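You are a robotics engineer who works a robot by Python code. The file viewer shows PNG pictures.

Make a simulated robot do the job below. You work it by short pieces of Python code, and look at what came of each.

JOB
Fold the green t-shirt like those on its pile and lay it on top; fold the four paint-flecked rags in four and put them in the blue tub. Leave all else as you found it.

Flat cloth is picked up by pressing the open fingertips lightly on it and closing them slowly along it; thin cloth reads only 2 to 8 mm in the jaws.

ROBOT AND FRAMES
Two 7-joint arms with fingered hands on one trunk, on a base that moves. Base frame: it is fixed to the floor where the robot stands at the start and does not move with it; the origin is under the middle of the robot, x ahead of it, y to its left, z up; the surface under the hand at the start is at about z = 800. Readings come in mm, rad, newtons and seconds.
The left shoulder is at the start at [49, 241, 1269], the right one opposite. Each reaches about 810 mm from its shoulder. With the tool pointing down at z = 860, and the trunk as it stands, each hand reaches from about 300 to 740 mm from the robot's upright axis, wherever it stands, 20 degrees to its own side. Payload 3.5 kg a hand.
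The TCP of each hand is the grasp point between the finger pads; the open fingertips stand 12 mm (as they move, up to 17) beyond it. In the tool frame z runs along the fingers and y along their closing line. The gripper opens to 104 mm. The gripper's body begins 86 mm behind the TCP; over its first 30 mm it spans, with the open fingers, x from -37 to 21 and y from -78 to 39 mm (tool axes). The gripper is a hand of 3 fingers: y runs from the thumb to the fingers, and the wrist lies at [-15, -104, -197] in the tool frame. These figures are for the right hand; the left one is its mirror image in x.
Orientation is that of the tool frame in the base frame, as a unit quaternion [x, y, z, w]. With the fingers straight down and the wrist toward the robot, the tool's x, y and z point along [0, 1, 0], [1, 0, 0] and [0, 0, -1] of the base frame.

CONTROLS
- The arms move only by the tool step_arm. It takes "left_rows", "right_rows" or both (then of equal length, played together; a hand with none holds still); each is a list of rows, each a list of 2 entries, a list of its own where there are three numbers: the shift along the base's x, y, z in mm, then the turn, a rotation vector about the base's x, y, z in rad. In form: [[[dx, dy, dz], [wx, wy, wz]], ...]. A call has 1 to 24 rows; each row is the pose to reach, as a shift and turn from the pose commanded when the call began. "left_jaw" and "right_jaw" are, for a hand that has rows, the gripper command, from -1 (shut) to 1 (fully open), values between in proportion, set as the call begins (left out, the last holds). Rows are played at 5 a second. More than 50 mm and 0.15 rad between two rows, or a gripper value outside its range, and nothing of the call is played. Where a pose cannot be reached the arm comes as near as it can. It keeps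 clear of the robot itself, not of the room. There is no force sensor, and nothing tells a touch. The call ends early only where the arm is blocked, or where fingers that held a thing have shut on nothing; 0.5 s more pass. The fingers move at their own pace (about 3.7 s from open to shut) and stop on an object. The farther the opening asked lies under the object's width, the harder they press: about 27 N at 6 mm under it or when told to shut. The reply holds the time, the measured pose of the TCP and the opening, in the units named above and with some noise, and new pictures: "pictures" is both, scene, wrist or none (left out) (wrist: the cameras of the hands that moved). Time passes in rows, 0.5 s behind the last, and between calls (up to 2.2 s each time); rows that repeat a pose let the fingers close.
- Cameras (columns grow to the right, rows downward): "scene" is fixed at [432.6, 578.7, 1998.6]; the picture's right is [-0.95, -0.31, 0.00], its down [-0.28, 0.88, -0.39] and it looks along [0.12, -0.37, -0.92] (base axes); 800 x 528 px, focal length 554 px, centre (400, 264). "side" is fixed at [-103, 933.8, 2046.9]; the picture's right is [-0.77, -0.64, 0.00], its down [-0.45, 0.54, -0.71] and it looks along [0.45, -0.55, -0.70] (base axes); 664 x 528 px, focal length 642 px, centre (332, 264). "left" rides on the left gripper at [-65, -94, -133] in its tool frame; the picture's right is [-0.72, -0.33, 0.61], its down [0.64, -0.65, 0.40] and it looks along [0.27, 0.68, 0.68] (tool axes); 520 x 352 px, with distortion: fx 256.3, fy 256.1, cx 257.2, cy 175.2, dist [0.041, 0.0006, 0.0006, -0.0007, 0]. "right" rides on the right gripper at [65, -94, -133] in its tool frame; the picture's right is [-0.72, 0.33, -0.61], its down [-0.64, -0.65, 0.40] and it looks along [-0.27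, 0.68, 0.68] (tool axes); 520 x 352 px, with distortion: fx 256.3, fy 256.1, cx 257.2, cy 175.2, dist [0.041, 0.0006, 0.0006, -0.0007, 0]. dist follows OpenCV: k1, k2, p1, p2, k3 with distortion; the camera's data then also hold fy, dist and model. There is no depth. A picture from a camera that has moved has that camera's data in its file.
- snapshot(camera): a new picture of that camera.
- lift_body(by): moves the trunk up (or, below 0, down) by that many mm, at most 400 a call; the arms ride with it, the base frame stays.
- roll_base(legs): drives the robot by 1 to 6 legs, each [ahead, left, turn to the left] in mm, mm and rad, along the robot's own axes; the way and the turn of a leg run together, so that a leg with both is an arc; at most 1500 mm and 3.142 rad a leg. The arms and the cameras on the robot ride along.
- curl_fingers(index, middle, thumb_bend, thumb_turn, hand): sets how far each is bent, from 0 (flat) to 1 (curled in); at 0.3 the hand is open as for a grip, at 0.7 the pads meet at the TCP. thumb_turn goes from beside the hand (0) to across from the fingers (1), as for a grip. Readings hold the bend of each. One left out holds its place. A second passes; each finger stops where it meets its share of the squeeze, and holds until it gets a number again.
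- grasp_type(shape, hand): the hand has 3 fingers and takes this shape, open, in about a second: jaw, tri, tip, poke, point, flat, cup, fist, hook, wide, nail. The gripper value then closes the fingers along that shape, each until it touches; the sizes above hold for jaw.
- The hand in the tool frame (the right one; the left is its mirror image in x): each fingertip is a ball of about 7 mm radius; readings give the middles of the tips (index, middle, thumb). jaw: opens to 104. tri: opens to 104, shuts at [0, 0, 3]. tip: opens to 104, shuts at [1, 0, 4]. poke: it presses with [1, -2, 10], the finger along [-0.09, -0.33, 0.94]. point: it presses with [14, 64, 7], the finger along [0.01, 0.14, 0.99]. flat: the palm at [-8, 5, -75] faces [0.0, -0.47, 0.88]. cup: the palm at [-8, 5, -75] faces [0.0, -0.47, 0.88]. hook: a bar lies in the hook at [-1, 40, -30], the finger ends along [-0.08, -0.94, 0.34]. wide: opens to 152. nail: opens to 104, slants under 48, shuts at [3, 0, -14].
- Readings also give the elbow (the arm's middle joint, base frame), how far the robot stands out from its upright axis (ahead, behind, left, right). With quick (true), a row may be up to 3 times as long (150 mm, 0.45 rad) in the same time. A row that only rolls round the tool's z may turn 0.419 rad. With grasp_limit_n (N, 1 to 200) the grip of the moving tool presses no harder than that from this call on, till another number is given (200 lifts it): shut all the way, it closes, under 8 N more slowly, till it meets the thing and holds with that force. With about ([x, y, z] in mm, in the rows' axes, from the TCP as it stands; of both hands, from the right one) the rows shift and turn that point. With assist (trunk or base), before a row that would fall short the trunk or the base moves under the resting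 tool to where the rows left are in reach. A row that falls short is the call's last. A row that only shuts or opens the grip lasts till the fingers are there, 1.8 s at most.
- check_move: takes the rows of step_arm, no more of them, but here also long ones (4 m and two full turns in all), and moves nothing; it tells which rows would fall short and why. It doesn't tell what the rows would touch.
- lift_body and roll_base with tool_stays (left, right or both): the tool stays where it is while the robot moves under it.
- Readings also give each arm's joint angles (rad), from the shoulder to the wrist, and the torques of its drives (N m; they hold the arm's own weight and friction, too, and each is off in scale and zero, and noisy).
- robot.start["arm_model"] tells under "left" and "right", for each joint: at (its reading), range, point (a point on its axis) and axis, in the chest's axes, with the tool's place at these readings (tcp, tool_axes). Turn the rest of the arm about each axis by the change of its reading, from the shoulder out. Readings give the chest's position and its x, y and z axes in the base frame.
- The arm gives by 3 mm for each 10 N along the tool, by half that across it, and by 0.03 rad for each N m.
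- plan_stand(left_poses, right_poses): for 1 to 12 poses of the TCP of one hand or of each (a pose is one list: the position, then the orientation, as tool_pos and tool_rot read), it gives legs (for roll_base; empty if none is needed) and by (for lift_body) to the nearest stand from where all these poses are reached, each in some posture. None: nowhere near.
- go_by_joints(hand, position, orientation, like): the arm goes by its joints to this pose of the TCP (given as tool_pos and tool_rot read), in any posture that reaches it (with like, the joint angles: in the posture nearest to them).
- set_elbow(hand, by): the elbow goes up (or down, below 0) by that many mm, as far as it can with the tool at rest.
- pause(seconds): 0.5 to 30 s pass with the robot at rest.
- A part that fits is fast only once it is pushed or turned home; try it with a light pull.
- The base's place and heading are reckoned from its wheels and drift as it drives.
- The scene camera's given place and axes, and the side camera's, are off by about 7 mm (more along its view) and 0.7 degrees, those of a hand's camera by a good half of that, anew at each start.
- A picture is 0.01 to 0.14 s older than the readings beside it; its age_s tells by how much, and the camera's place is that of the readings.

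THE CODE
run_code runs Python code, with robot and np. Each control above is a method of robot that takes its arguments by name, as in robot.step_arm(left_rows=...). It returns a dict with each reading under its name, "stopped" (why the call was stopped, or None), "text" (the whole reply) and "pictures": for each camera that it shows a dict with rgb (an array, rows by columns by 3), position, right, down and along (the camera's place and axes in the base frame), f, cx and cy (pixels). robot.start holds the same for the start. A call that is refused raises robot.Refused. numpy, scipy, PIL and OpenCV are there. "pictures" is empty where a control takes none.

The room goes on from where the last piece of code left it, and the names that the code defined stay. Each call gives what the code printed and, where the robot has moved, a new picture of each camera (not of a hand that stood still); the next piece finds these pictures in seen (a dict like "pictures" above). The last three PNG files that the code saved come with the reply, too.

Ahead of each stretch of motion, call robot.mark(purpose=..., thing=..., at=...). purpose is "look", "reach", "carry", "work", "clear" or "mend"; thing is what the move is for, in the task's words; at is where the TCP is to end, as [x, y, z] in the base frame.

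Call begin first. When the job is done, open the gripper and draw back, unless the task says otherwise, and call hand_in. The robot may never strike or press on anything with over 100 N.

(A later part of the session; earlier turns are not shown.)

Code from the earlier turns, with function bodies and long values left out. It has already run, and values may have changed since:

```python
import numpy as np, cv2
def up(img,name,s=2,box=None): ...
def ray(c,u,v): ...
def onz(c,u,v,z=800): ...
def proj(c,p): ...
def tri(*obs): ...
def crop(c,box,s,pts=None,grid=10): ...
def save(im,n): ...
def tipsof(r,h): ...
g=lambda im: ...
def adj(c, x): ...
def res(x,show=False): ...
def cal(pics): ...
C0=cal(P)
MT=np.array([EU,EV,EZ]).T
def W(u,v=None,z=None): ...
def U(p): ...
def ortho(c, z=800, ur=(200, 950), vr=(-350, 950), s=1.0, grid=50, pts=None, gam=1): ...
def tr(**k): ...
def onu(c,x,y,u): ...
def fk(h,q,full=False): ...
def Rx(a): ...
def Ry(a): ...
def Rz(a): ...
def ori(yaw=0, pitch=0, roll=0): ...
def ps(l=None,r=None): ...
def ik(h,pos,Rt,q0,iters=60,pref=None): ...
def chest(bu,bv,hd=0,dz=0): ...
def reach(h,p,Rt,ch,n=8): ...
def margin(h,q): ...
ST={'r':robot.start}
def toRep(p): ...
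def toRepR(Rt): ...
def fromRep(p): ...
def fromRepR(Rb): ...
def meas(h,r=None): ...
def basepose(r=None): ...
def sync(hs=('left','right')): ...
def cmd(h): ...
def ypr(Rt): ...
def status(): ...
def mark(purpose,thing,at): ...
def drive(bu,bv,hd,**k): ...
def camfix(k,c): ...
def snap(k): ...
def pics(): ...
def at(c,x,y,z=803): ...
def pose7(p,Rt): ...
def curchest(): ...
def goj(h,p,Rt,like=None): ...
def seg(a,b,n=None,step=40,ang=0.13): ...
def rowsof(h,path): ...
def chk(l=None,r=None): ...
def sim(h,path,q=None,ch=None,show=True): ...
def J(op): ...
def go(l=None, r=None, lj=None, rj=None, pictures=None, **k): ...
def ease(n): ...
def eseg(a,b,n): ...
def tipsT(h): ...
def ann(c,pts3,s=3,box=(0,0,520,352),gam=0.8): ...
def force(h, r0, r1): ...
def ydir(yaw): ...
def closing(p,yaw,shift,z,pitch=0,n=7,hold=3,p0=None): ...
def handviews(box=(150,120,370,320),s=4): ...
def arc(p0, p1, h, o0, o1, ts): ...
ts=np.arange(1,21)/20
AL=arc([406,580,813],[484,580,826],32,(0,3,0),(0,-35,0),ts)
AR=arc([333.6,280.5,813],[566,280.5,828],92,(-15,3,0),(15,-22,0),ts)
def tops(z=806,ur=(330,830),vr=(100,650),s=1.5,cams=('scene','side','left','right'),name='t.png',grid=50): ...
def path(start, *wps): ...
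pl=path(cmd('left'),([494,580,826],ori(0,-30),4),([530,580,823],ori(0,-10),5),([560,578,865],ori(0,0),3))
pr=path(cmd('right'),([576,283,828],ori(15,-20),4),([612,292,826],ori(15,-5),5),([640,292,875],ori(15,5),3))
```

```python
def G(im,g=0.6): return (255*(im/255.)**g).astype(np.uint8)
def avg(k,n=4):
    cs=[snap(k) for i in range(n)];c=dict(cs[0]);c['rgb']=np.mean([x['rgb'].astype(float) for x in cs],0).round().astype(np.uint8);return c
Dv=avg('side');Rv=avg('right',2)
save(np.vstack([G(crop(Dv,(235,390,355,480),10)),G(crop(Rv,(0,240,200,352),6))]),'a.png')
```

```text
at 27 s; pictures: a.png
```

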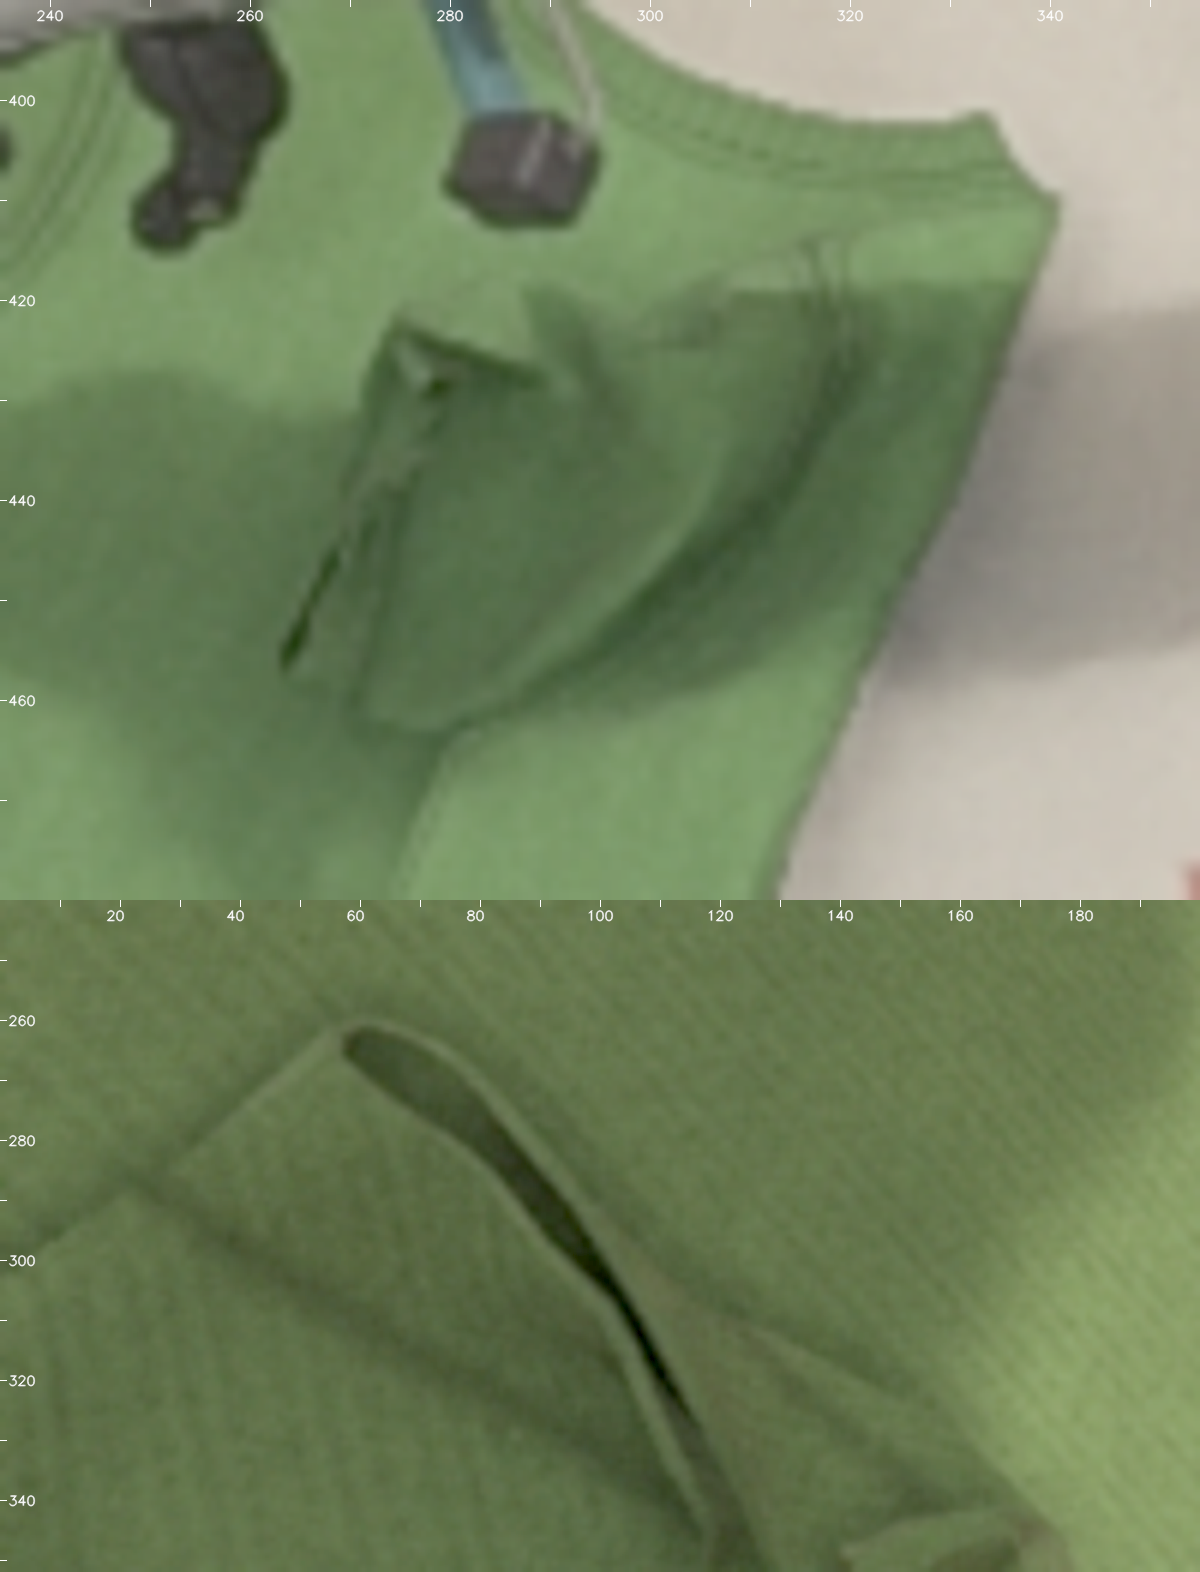

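```python
Sv=avg('scene',2)
def T3(*o):
    p,e=tri(*o);return U(p).round(1),e
print(T3((Dv,263.5,456.5),(Rv,58,263)))
print(T3((Dv,275,422),(Rv,178,348)))
print(at(Dv,275,422,815),at(Dv,289,428,815),at(Dv,288,419,810),at(Dv,278,428,820))
save(G(crop(Sv,(390,390,480,480),10)),'a.png')
```

```text
(array([564.4, 344.5, 818.7]), [0.8, 0.8])
(array([580.3, 258.2, 813.9]), [2.7, 2.7])
[577.2 259.5 815. ] [542.7 261.8 815. ] [555.4 239.5 810. ] [563.4 273.1 820. ]
at 27 s; pictures: a.png
```

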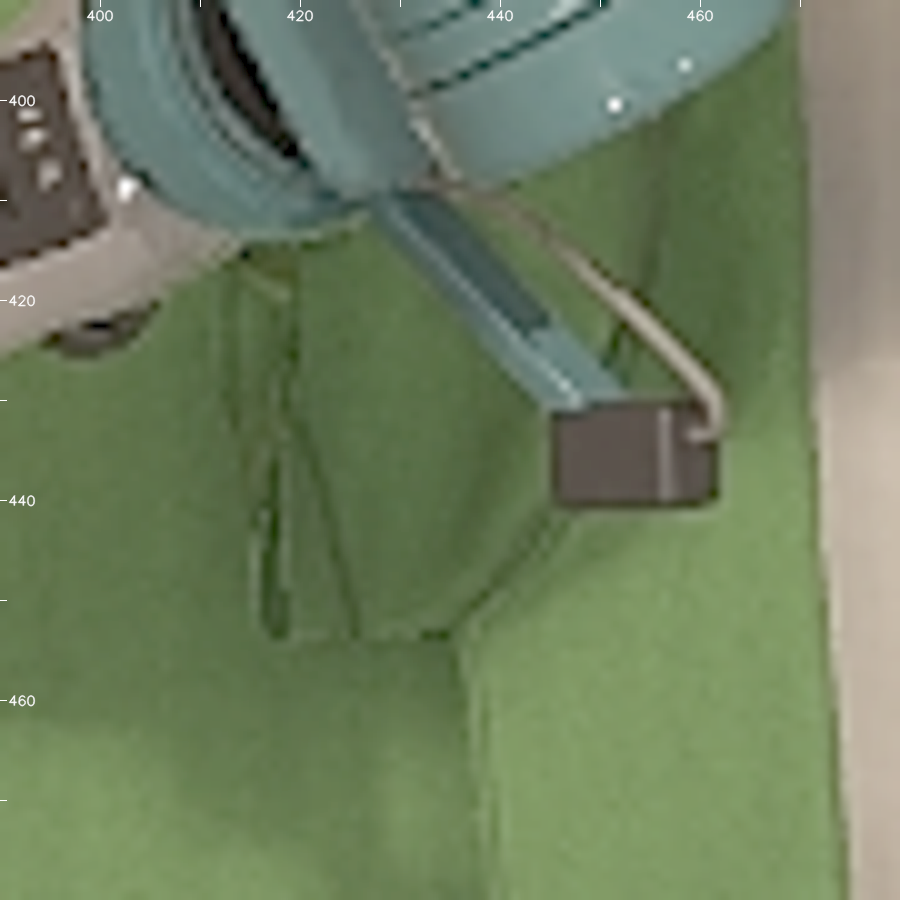

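```python
pr=path(cmd('right'),([535,260,850],ori(10,0),4),([524,259,823],ori(10,0),3),([560,259,820.5],ori(10,0),3),([620,260,818.5],ori(10,0),5),([655,268,860],ori(15,5),3))
chk(None,pr)
mark('mend','green t-shirt',[620,260,819])
go(None,pr,None,8);status()
Dv=avg('side');Rv=avg('right',2)
save(np.vstack([G(crop(Dv,(235,390,355,480),10)),G(crop(Rv,(0,240,200,352),6))]),'a.png')
```

```text
every row is in reach
right fingertips at the last pose, as now bent (base frame): [[555.0, 472.0, 858.0], [564.0, 458.0, 858.0], [524.0, 445.0, 856.0]]
t 31.2 stopped: None base [ 51.7 402.5  -0.2] chest [  77.  400. 1271.] bow 4.7
  left [560.5 577.6 865.1] [-0.   0.3 -0.2] cmd [560. 578. 865.] open 24.4 q [ 0.39  0.28 -0.44  1.75  0.1  -1.32  0.49] elb [210. 713. 998.]
  right [655.1 268.  860.6] [15.1  5.   0.1] cmd [655. 268. 860.] open 7.8 q [ 0.7   0.24 -0.61  1.27  0.34 -0.97  0.27] elb [ 288.  105. 1040.]
at 31 s; pictures: scene, right, side, a.png
```

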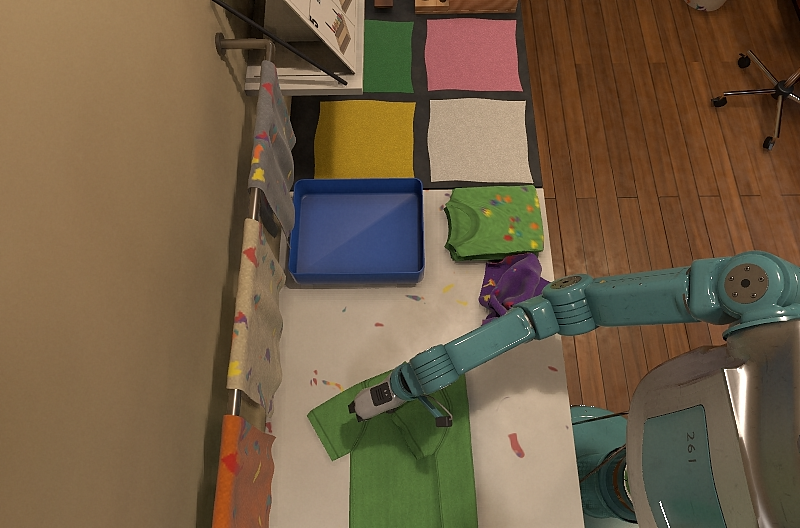

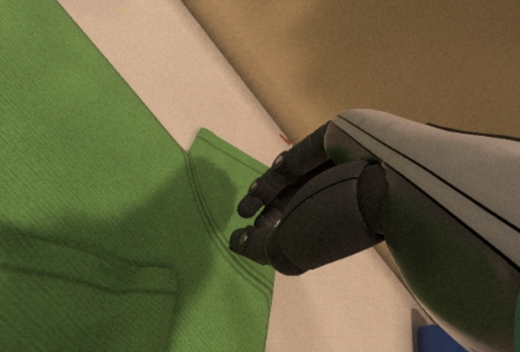

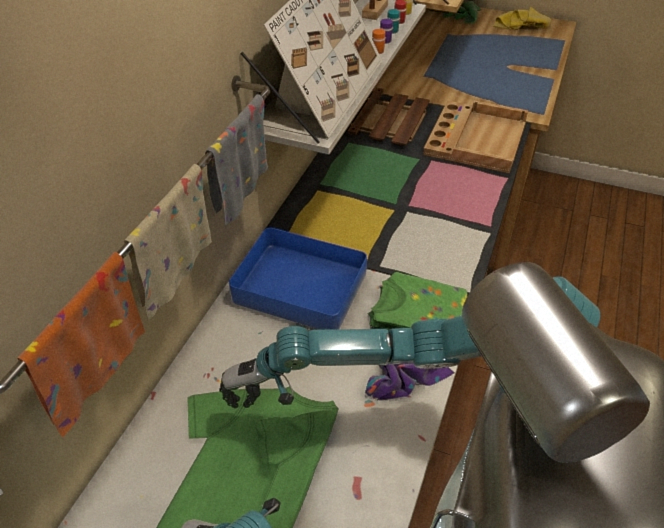

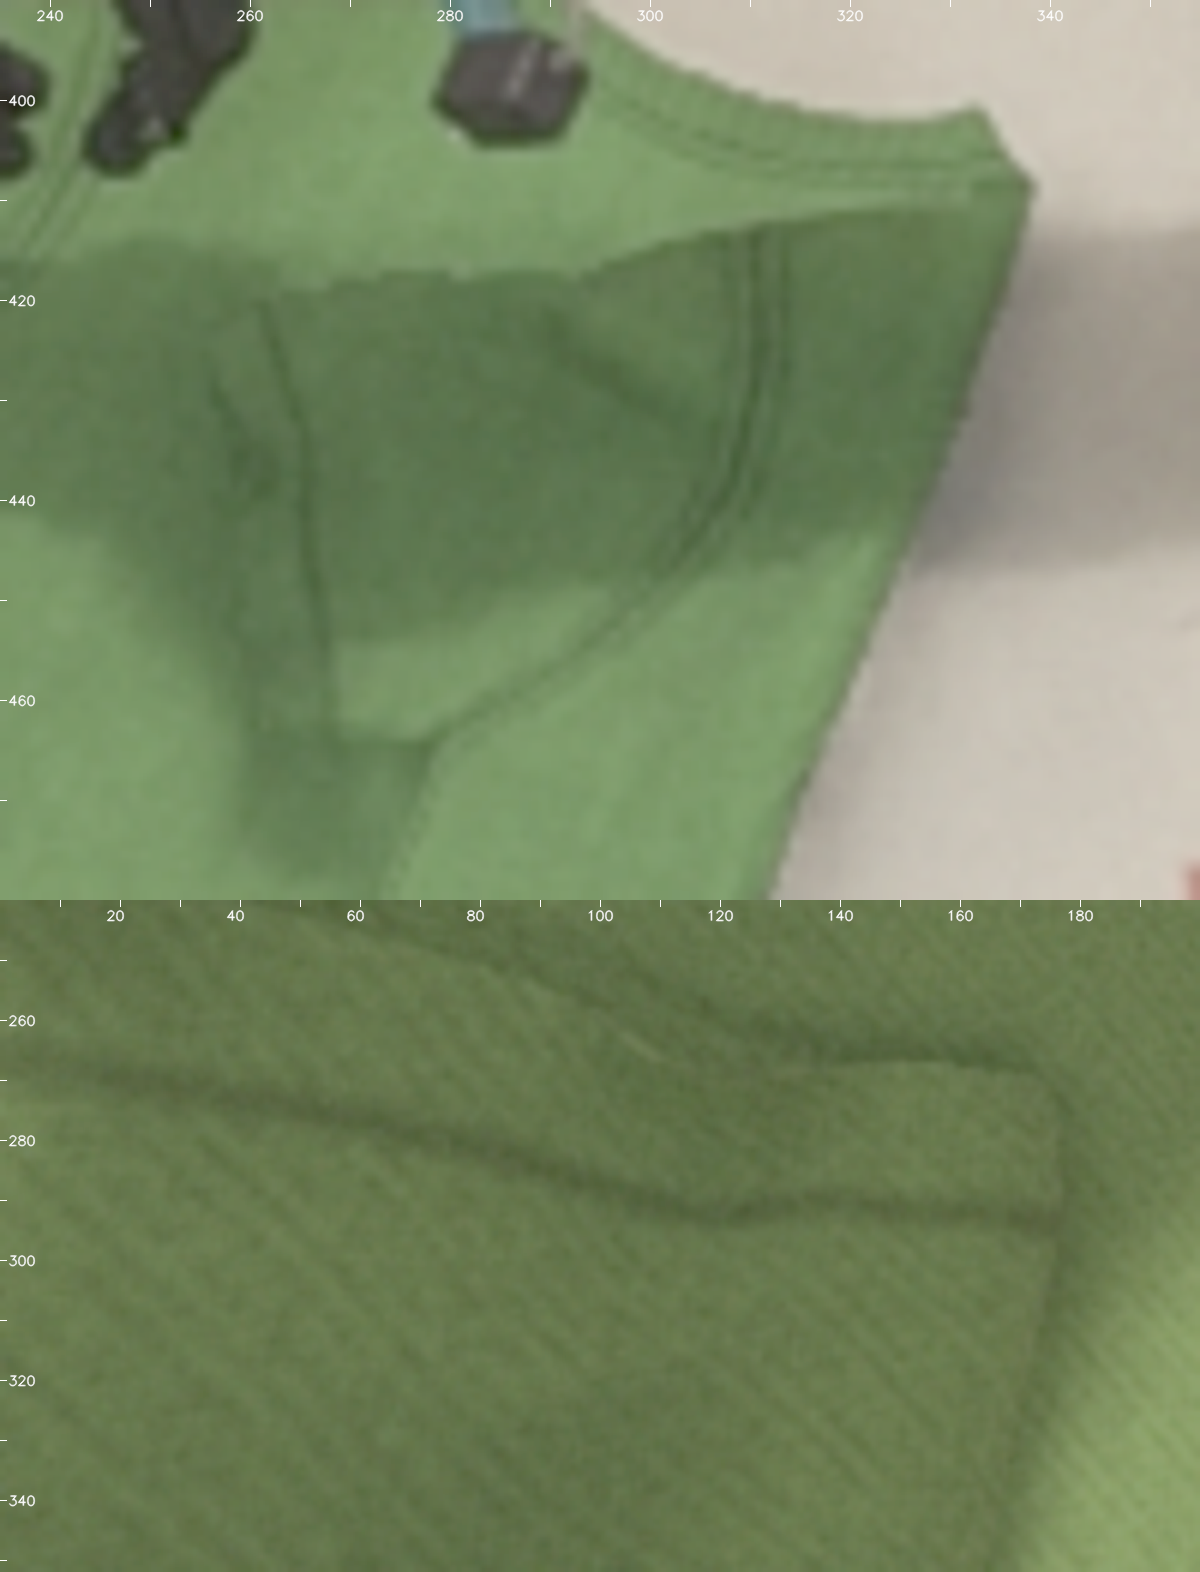

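```python
C=tops(806,(400,820),(130,630),1.6,grid=20)
for z in (850,900,950,1000): print(z,at(C['scene'],628,415,z),at(C['scene'],640,378,z))
for u,yaw in ((770,25),(760,25),(750,25),(765,0)):
    print(u,yaw,ps([([673,582,812],ori())],[([u,283,812],ori(yaw,-2))]))
```

```text
850 [142.7 273.1 850. ] [106.6 199.4 850. ]
900 [162.4 279.4 900. ] [127.9 208.9 900. ]
950 [182.  285.8 950. ] [149.1 218.5 950. ]
1000 [ 201.7  292.1 1000. ] [ 170.3  228.1 1000. ]
770 25 legs: [[75.0, -75.0, 0.0], [0.0, 0.0, 0.262]] by: -100.0
760 25 legs: [[75.0, -75.0, 0.0], [0.0, 0.0, 0.262]] by: -100.0
750 25 legs: [] by: -300.0
765 0 legs: [[75.0, -75.0, 0.0], [0.0, 0.0, 0.262]] by: -100.0
at 31 s; pictures: scene, side, t.png
```

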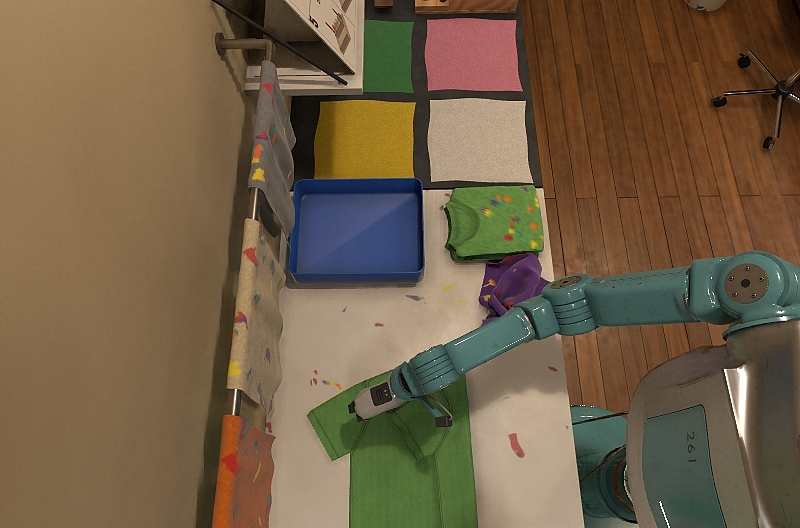

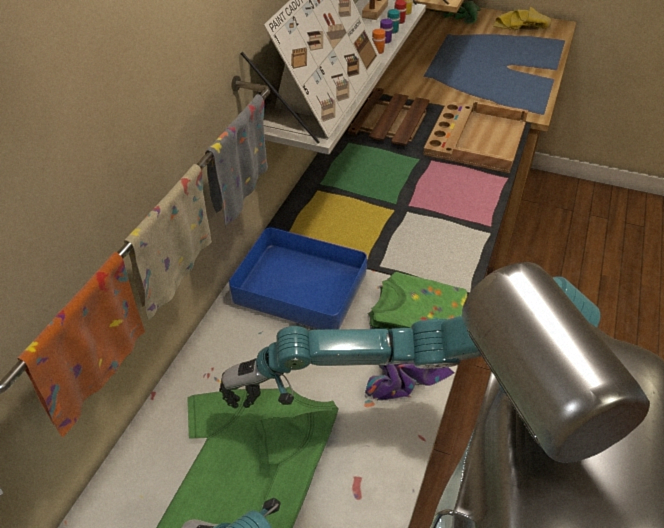

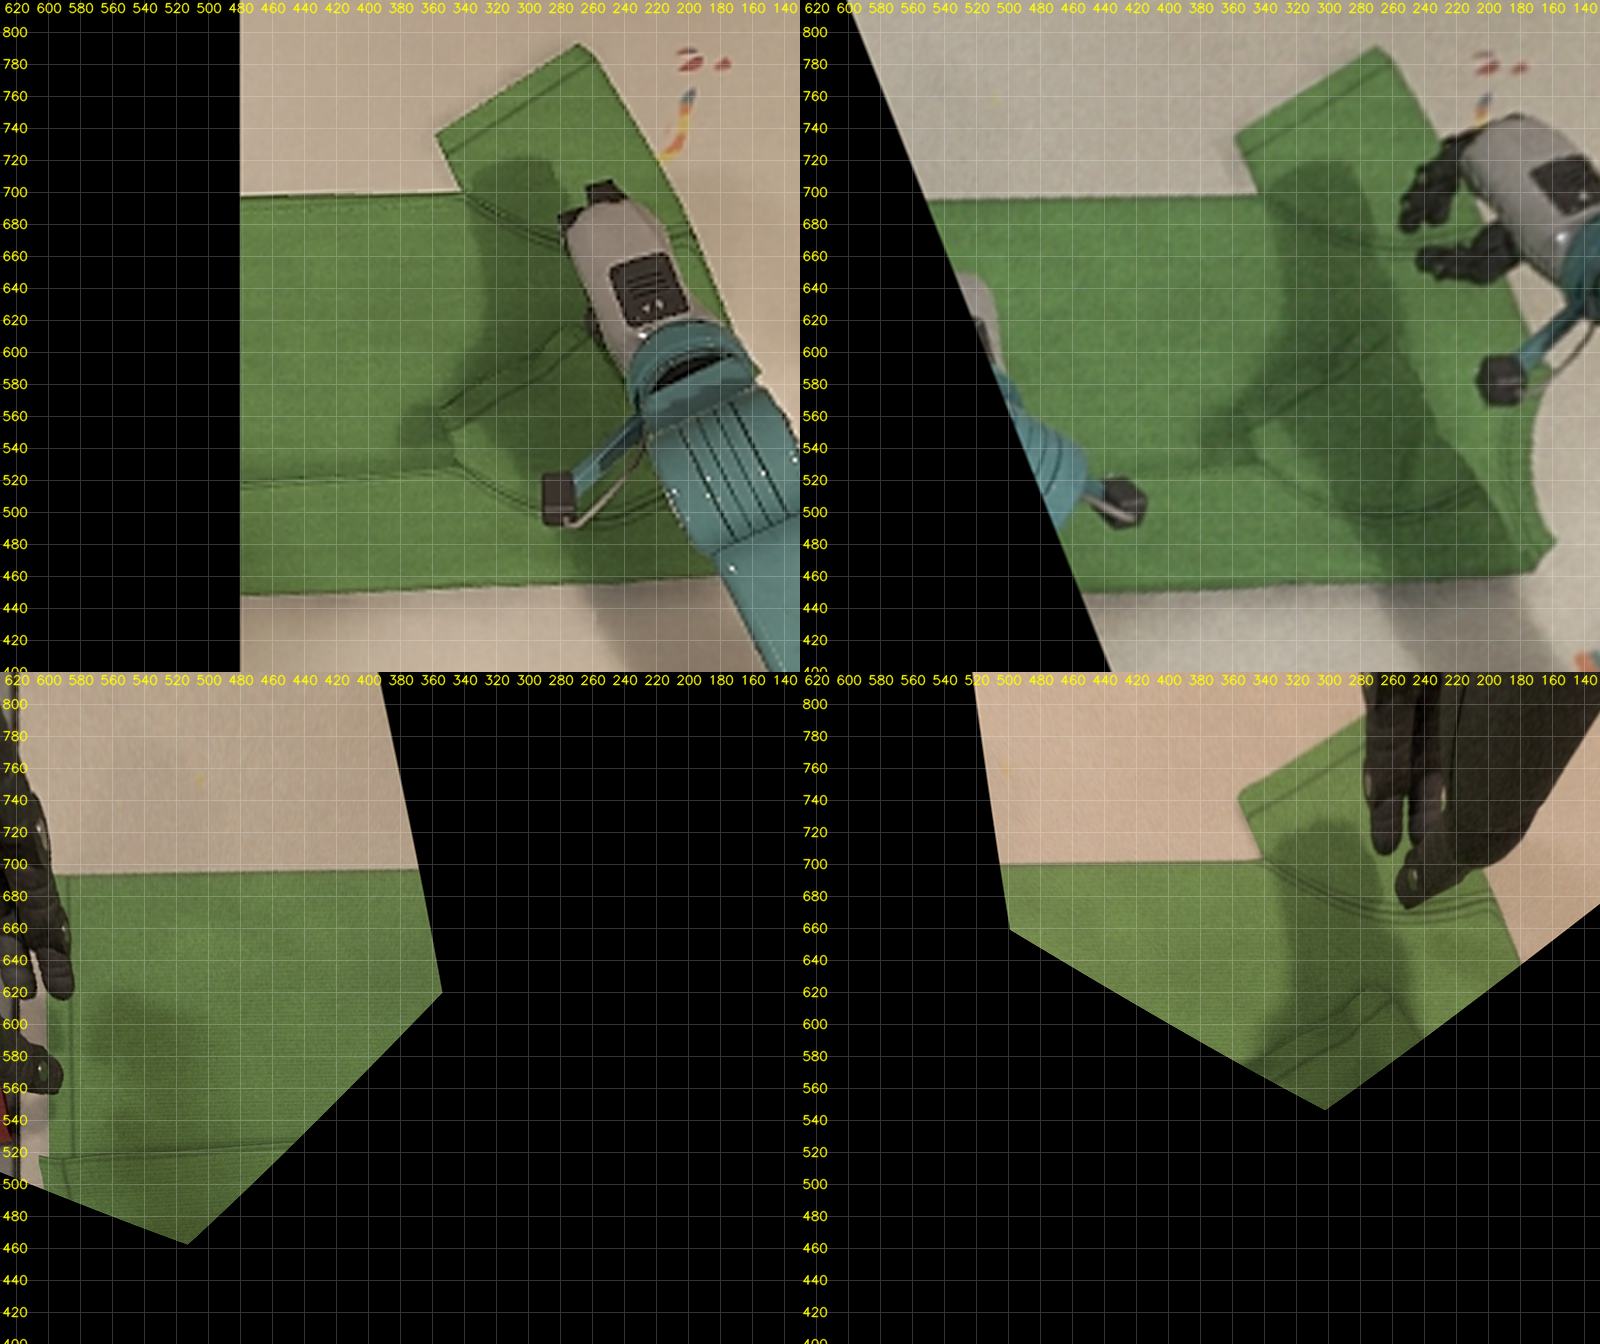

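```python
def wdist(h,p,Rt,ch):
    sg=1 if h=='left' else -1
    w=np.array(p)+Rt@np.array([15*sg,-104.4,-197.3]); s=ch[0]+ch[1]@np.array([20,240.5*sg,0]); return np.linalg.norm(w-s)
ds=[np.linalg.norm(fk('right',[0.5,0.3,0,a,0,0,0],True)[2][5]-np.array([20,-240.5,0])) for a in (0.04,0.3,0.5,0.8,2.2,2.4,2.5)];print(np.round(ds))
poses=[('right',[762,280,812],ori(25,-2)),('left',[672,582,812],ori()),('right',[490,282,828],ori(-10,30)),('left',[565,582,826],ori(0,35)),
('left',[480,188,812],ori(-80)),('right',[610,190,812],ori(85))]
out=[]
for bv in range(240,440,20):
  for hd in range(-6,25,3):
    for dz in (-100,-150,-200):
        ch=chest(65,bv,hd,dz);d=[wdist(h,p,Rt,ch) for h,p,Rt in poses]
        out.append((round(max(d)),round(min(d)),bv,hd,dz,np.round(d)))
for dz in (-100,-150,-200):
    for o in sorted([o for o in out if o[4]==dz],key=lambda o:o[0])[:4]:print(o)
poses2=[('left',[465,565,830],ori(-80,25)),('right',[600,565,830],ori(80,-20)),('right',[535,400,815],ori(88))]
for bv in (380,440,500,560):
  for hd in (6,12,20):
    ch=chest(65,bv,hd,-150);print(bv,hd,np.round([wdist(h,p,Rt,ch) for h,p,Rt in poses2]))
```

```text
[581. 582. 576. 557. 315. 265. 238.]
(543, 313, 340, 15, -100, array([540., 543., 313., 399., 542., 472.]))
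(545, 325, 320, 15, -100, array([545., 544., 325., 400., 531., 471.]))
(549, 310, 360, 12, -100, array([549., 531., 310., 389., 543., 484.]))
(550, 338, 300, 15, -100, array([550., 545., 338., 402., 521., 470.]))
(530, 280, 340, 15, -150, array([528., 530., 280., 371., 529., 457.]))
(532, 293, 320, 15, -150, array([532., 531., 293., 372., 518., 456.]))
(537, 277, 360, 12, -150, array([537., 518., 277., 360., 530., 470.]))
(538, 307, 300, 15, -150, array([538., 533., 307., 374., 508., 456.]))
(522, 252, 340, 15, -200, array([520., 522., 252., 348., 521., 448.]))
(525, 267, 320, 15, -200, array([525., 523., 267., 349., 510., 447.]))
(529, 249, 360, 12, -200, array([529., 509., 249., 336., 522., 461.]))
(530, 282, 300, 15, -200, array([530., 525., 282., 351., 500., 446.]))
380 6 [411. 614. 448.]
380 12 [433. 589. 423.]
380 20 [464. 556. 390.]
440 6 [397. 578. 432.]
440 12 [421. 553. 407.]
440 20 [453. 519. 376.]
500 6 [393. 546. 423.]
500 12 [417. 521. 400.]
500 20 [449. 487. 370.]
560 6 [398. 519. 423.]
560 12 [421. 494. 401.]
560 20 [453. 460. 374.]
at 31 s; pictures: none, as the robot has not moved
```

```python
poses=[('right',[762,280,812],ori(25,-2)),('left',[672,582,812],ori()),('right',[490,282,828],ori(-5,25)),('left',[565,582,826],ori(0,35)),
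('left',[480,188,812],ori(-80)),('right',[610,190,812],ori(85)),('right',[600,565,830],ori(75,-15)),('left',[468,565,830],ori(-80,25))]
out=[]
for bu in (65,):
 for bv in range(280,440,10):
  for hd in range(8,32,2):
    for dz in (-100,-150,-200):
        ch=chest(bu,bv,hd,dz);d=[wdist(h,p,Rt,ch) for h,p,Rt in poses]
        out.append((round(max(d)),round(min(d)),bv,hd,dz,np.round(d)))
for dz in (-100,-150,-200):
    for o in sorted([o for o in out if o[4]==dz],key=lambda o:o[0])[:4]:print(o)
Sn=C['scene']
# torso shape from the start picture and this one
def torobot(c,b):
    d=dict(c);A=Rz(-b[2])@MT.T
    d['position']=A@np.array(c['position'])-Rz(-b[2])@np.array([b[0],b[1],0])
    for k in ('right','down','along'):d[k]=A@np.array(c[k])
    return d
save(np.hstack([crop(C0['scene'],(590,90,780,330),4),crop(Sn,(600,288,790,528),4)]),'a.png')
```

```text
(567, 278, 350, 20, -100, array([519., 563., 278., 416., 563., 456., 567., 494.]))
(567, 273, 370, 18, -100, array([524., 555., 273., 409., 567., 465., 562., 481.]))
(567, 274, 380, 16, -100, array([530., 547., 274., 403., 567., 473., 564., 471.]))
(567, 275, 390, 14, -100, array([537., 540., 275., 397., 567., 481., 566., 461.]))
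(555, 238, 370, 18, -150, array([511., 543., 238., 382., 555., 450., 553., 462.]))
(555, 239, 380, 16, -150, array([518., 535., 239., 375., 555., 459., 555., 451.]))
(556, 237, 360, 20, -150, array([505., 551., 237., 389., 556., 443., 552., 473.]))
(557, 240, 390, 14, -150, array([524., 527., 240., 369., 555., 467., 557., 441.]))
(548, 207, 360, 20, -200, array([497., 543., 207., 367., 548., 433., 547., 459.]))
(549, 208, 370, 18, -200, array([503., 535., 208., 360., 548., 441., 549., 448.]))
(551, 209, 380, 16, -200, array([510., 527., 209., 352., 547., 449., 551., 437.]))
(552, 214, 340, 22, -200, array([492., 552., 214., 375., 544., 424., 552., 474.]))
at 31 s; pictures: a.png
```

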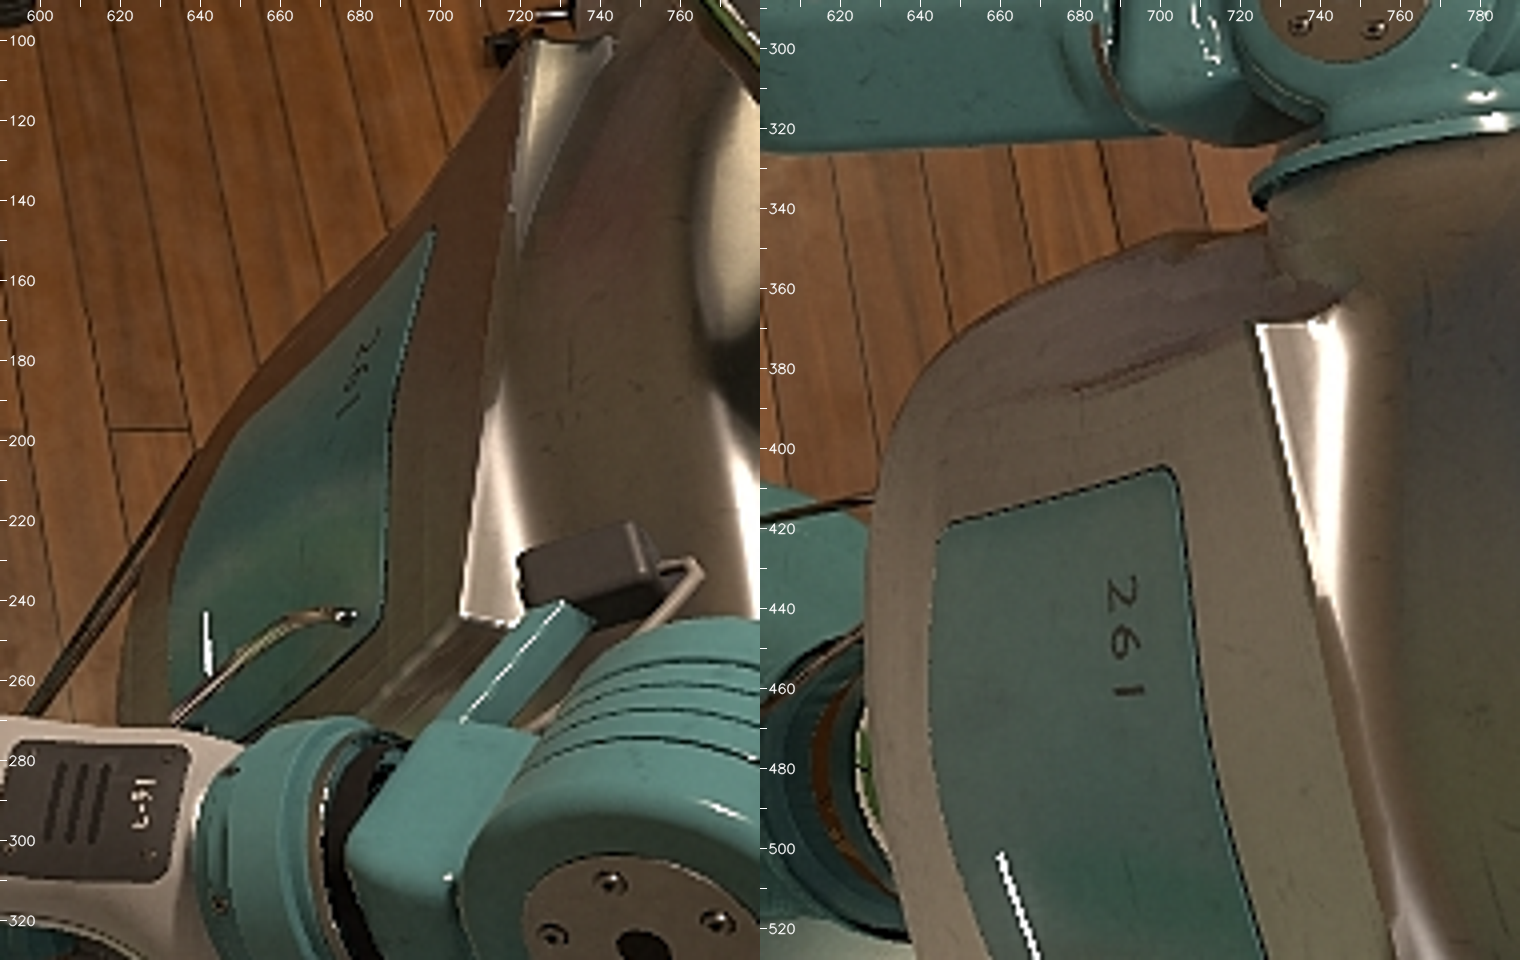

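```python
A0=torobot(C0['scene'],basepose(robot.start));A1=torobot(Sn,basepose())
print(tri((A0,698.5,147.5),(A1,703,405)),tri((A0,721,100),(A1,723.5,369)),tri((A0,650,198),(A1,645,420)),tri((A0,678.5,184),(A1,691,450)))
def onx(c,u,v,y):
    o,d=ray(c,u,v);return (o+d*(y-o[1])/d[1]).round()
for z in (850,900,950,1000): print(z,onz(A1,627,470,z).round(),onz(A1,642,470,z).round(),onz(A0,620,265,z).round(),onz(A0,632,245,z).round())
```

```text
(array([ 116.6, -100. , 1185. ]), [1.9, 1.9]) (array([ 124. , -134.1, 1266.8]), [2.2, 2.2]) (array([ 125. , -101. , 1002.1]), [1.8, 1.8]) (array([ 128.2,  -41.7, 1150.6]), [1.4, 1.4])
850 [109. -26. 850.] [ 80. -26. 850.] [119. -14. 850.] [101. -71. 850.]
900 [128. -24. 900.] [100. -24. 900.] [132.  12. 900.] [116. -43. 900.]
950 [147. -22. 950.] [121. -22. 950.] [146.  38. 950.] [130. -14. 950.]
1000 [ 166.  -20. 1000.] [ 141.  -20. 1000.] [ 160.   64. 1000.] [ 145.   14. 1000.]
at 31 s; pictures: none, as the robot has not moved
```

```python
mark('reach','green t-shirt',[762,278,835])
r=drive(63,385,15,tool_stays='both');status()
r=robot.lift_body(by=-125,tool_stays='both');ST['r']=r;sync();status();print(r['stands out'],r['trunk travel left (down, up)'])
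```

```text
t 33.9 stopped: None base [ 58.9 380.4  15. ] chest [  87.  389. 1271.] bow 4.6
  left [560.7 575.7 865.3] [-0.   0.  -0.4] cmd [560.7 575.7 865.3] open 24.4 q [ 0.56  0.09 -0.6   1.5   0.13 -1.24  0.36] elb [ 195.  679. 1012.]
  right [654.2 265.5 860.8] [14.9  5.1  0. ] cmd [654.2 265.5 860.8] open 7.8 q [ 0.41  0.52 -0.42  1.65  0.29 -1.07  0.47] elb [ 313.   59. 1024.]
t 36.4 stopped: None base [ 58.9 380.4  15. ] chest [ 121.  399. 1148.] bow 10.3
  left [560.7 576.2 866.7] [-0.   0.1 -0.3] cmd [560.7 576.2 866.7] open 24.4 q [ 0.74  0.07 -0.55  1.88  0.16 -1.69  0.37] elb [250. 689. 901.]
  right [654.2 265.3 861.8] [14.9  5.2  0.1] cmd [654.2 265.3 861.8] open 7.8 q [ 0.58  0.61 -0.32  2.04  0.42 -1.48  0.51] elb [364.  44. 922.]
[600.0, 240.0, 310.0, 480.0] [-240.0, 514.0]
at 36 s; pictures: scene, side
```

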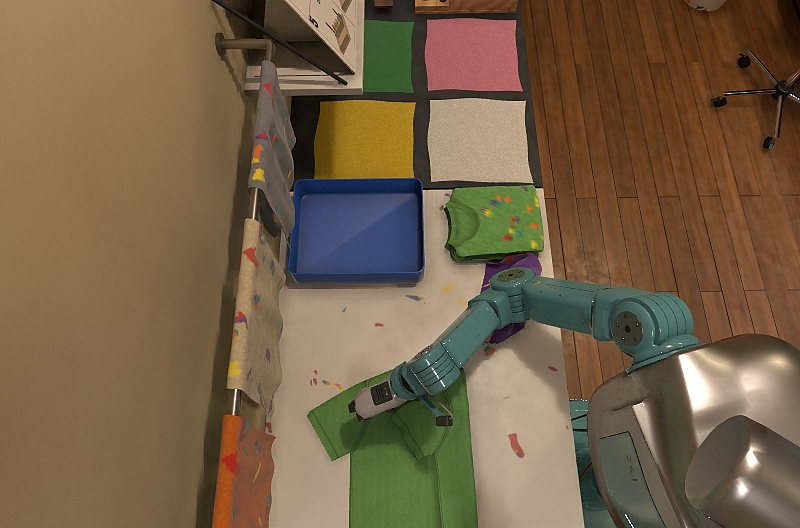

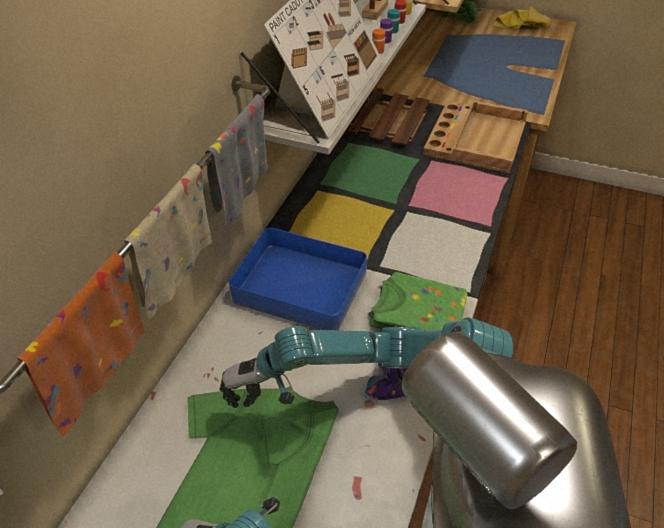

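```python
ts=np.arange(1,21)/20
gl=([670,581,812],ori(0,0));gr=([759,277,812],ori(28,0))
AL=arc([660,581,813],[576,581,826],32,(0,-2,0),(0,30,0),ts)
AR=arc([750,272,813],[508,272,830],95,(28,-2,0),(0,15,0),ts)
pl=seg(cmd('left'),gl)+AL[1::2]+path(AL[-1],([530,581,823],ori(0,10),2))
pr=seg(cmd('right'),gr)+AR[1::2]+path(AR[-1],([460,268,823],ori(0,0),2))
sim('left',pl);print();sim('right',pr);chk(pl,pr)
```

```text
[588. 577. 853.] [ 0.78  0.05 -0.55  1.74  0.16 -1.6   0.35] 0.41 0.0 [261. 685. 908.]
[615. 579. 839.] [ 0.82  0.02 -0.55  1.58  0.16 -1.5   0.34] 0.42 0.0 [273. 680. 917.]
[643. 580. 826.] [ 0.88 -0.01 -0.55  1.42  0.17 -1.4   0.32] 0.39 0.0 [287. 674. 928.]
[670. 581. 812.] [ 0.94 -0.05 -0.55  1.22  0.17 -1.28  0.29] 0.35 0.0 [303. 667. 944.]
[656. 581. 823.] [ 0.9  -0.02 -0.55  1.35  0.16 -1.34  0.31] 0.38 0.0 [292. 672. 933.]
[650. 581. 833.] [ 0.85  0.01 -0.55  1.46  0.14 -1.34  0.33] 0.41 0.0 [281. 677. 924.]
[641. 581. 842.] [ 0.81  0.03 -0.56  1.57  0.12 -1.34  0.34] 0.43 0.0 [269. 682. 913.]
[630. 581. 848.] [ 0.75  0.06 -0.56  1.67  0.09 -1.33  0.36] 0.46 0.0 [254. 687. 903.]
[618. 581. 852.] [ 0.69  0.09 -0.57  1.76  0.05 -1.3   0.38] 0.49 0.0 [237. 691. 893.]
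[606. 581. 852.] [ 0.63  0.12 -0.58  1.85  0.01 -1.26  0.4 ] 0.52 0.0 [219. 695. 883.]
[595. 581. 849.] [ 0.56  0.15 -0.58  1.91 -0.03 -1.2   0.42] 0.55 0.0 [199. 698. 874.]
[586. 581. 843.] [ 0.49  0.17 -0.59  1.95 -0.08 -1.13  0.44] 0.56 0.0 [179. 700. 866.]
[580. 581. 835.] [ 0.43  0.19 -0.6   1.97 -0.14 -1.03  0.47] 0.54 0.0 [160. 701. 860.]
[576. 581. 826.] [ 0.37  0.2  -0.6   1.96 -0.21 -0.93  0.5 ] 0.55 0.0 [143. 700. 855.]
[553. 581. 824.] [ 0.42  0.21 -0.6   2.03 -0.08 -1.18  0.45] 0.48 0.0 [156. 705. 860.]
[530. 581. 823.] [ 0.47  0.19 -0.59  2.06  0.02 -1.42  0.41] 0.46 0.0 [173. 704. 864.]

[689. 269. 845.] [ 0.67  0.59 -0.36  1.83  0.5  -1.38  0.38] 0.63 0.0 [382.  55. 930.]
[724. 273. 829.] [ 0.77  0.55 -0.4   1.6   0.58 -1.28  0.22] 0.72 0.0 [403.  71. 941.]
[759. 277. 812.] [ 0.89  0.5  -0.44  1.33  0.66 -1.19  0.04] 0.81 0.0 [427.  93. 957.]
[740. 272. 843.] [ 0.87  0.54 -0.42  1.5   0.64 -1.32  0.16] 0.69 0.0 [422.  79. 957.]
[721. 272. 871.] [ 0.84  0.58 -0.39  1.67  0.6  -1.4   0.27] 0.6 0.0 [415.  68. 955.]
[694. 272. 894.] [ 0.79  0.61 -0.37  1.85  0.57 -1.49  0.39] 0.51 0.0 [406.  57. 952.]
[663. 272. 909.] [ 0.73  0.63 -0.35  2.02  0.53 -1.58  0.51] 0.42 0.0 [395.  47. 946.]
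[629. 272. 916.] [ 0.66  0.65 -0.34  2.2   0.47 -1.66  0.62] 0.32 0.0 [381.  39. 939.]
[595. 272. 914.] [ 0.58  0.66 -0.35  2.35  0.38 -1.72  0.72] 0.16 0.0 [364.  32. 929.]
[564. 272. 903.] [ 0.48  0.66 -0.38  2.47  0.25 -1.76  0.8 ] 0.04 0.0 [342.  26. 918.]
[537. 272. 884.] [ 0.41  0.66 -0.48  2.48  0.1  -1.74  0.89] 0.03 14.9 [327.  25. 910.]
[518. 272. 859.] [ 0.33  0.67 -0.6   2.48 -0.09 -1.69  1.  ] 0.03 20.2 [307.  19. 904.]
[508. 272. 830.] [ 0.24  0.69 -0.7   2.48 -0.27 -1.64  1.11] 0.03 10.7 [283.   9. 902.]
[484. 270. 826.] [ 0.29  0.68 -0.7   2.48 -0.11 -1.75  1.11] 0.03 20.5 [296.  15. 902.]
[460. 268. 823.] [ 0.34  0.68 -0.68  2.48  0.07 -1.85  1.12] 0.03 25.7 [307.  19. 904.]
Traceback (most recent call last):
  File "code33", line 8, in <module>
    sim('left',pl);print();sim('right',pr);chk(pl,pr)
                                           ~~~^^^^^^^
  File "code15", line 17, in chk
    x=robot.check_move(**k);print(x['text'])
Refused: give rows for one hand, or as many for the one as for the other
at 36 s; pictures: none, as the robot has not moved
```

```python
def chest(bu,bv,hd=0,dz=0):
    Rc=Rz(hd)@Ry(4.66-0.045*dz); return np.array([bu,bv,0])+Rz(hd)@np.array([27-0.3*dz,0,1271+dz*0.985]),Rc
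def chk(l=None,r=None):
    k={};n=max(len(l or []),len(r or []))
    for h,pa in (('left',l),('right',r)):
        if pa:
            pa=list(pa)+[pa[-1]]*(n-len(pa))
            if len(pa)>24: pa=[pa[int(round(i))] for i in np.linspace(0,len(pa)-1,24)]
            k[h+'_rows']=rowsof(h,pa)
    x=robot.check_move(**k);print('\n'.join(t for t in x['text'].split('\n') if 'fingertips at' not in t))
poses=[('right',[759,277,812],ori(28,-2)),('left',[670,581,812],ori()),('right',[518,272,859],ori(5,15)),('right',[460,268,823],ori(0,0)),
('left',[480,188,812],ori(-80)),('right',[610,190,812],ori(85)),('right',[600,565,830],ori(75,-15)),('left',[468,565,830],ori(-80,25))]
for dz in (-125,-100,-80,-70,-60,-40):
    ch=chest(59,380.4,15,dz);print(dz,np.round([wdist(h,p,Rt,ch) for h,p,Rt in poses]))
```

```text
-125 [498. 507. 218. 214. 542. 443. 535. 429.]
-100 [512. 521. 239. 235. 553. 458. 547. 446.]
-80 [524. 533. 256. 252. 562. 470. 557. 461.]
-70 [530. 539. 265. 261. 567. 476. 562. 469.]
-60 [536. 545. 274. 270. 572. 483. 567. 476.]
-40 [549. 558. 292. 289. 582. 496. 579. 492.]
at 36 s; pictures: none, as the robot has not moved
```

```python
r=robot.lift_body(by=55,tool_stays='both');ST['r']=r;sync();status()
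pl=eseg(cmd('left'),([670,583,836],ori(0)),7);pr=eseg(cmd('right'),([760,276,836],ori(28)),7)
chk(pl,pr)
go(pl,pr,30,30);status()
C=pics() if 0 else {k:snap(k) for k in ('left','right')}
save(np.hstack([ortho(C['left'],803,(600,750),(490,650),5,10,tipsT('left')),ortho(C['right'],803,(680,830),(220,380),5,10,tipsT('right'))]),'b.png')
```

```text
t 37.9 stopped: None base [ 58.9 380.4  15. ] chest [ 105.  394. 1201.] bow 7.6
  left [561.2 575.9 864. ] [-0.  -0.1 -0.4] cmd [561.2 575.9 864. ] open 24.4 q [ 0.64  0.09 -0.58  1.73  0.15 -1.49  0.37] elb [220. 687. 946.]
  right [654.1 265.5 859.8] [15.   5.   0.1] cmd [654.1 265.5 859.8] open 7.8 q [ 0.48  0.58 -0.37  1.88  0.36 -1.3   0.5 ] elb [337.  46. 965.]
every row is in reach
t 39.6 stopped: None base [ 58.9 380.4  15. ] chest [ 104.  394. 1202.] bow 7.5
  left [669.8 583.2 837.1] [-0.   0.1  0.1] cmd [670. 583. 836.] open 28.6 q [ 0.98  0.01 -0.73  1.05  0.3  -1.12  0.39] elb [ 298.  679. 1016.]
  right [760.7 276.3 837.4] [27.8  0.1  0. ] cmd [760. 276. 836.] open 30.0 q [ 0.89  0.45 -0.47  1.15  0.67 -1.08 -0.03] elb [ 418.  105. 1014.]
at 40 s; pictures: scene, right, left, side, b.png
```

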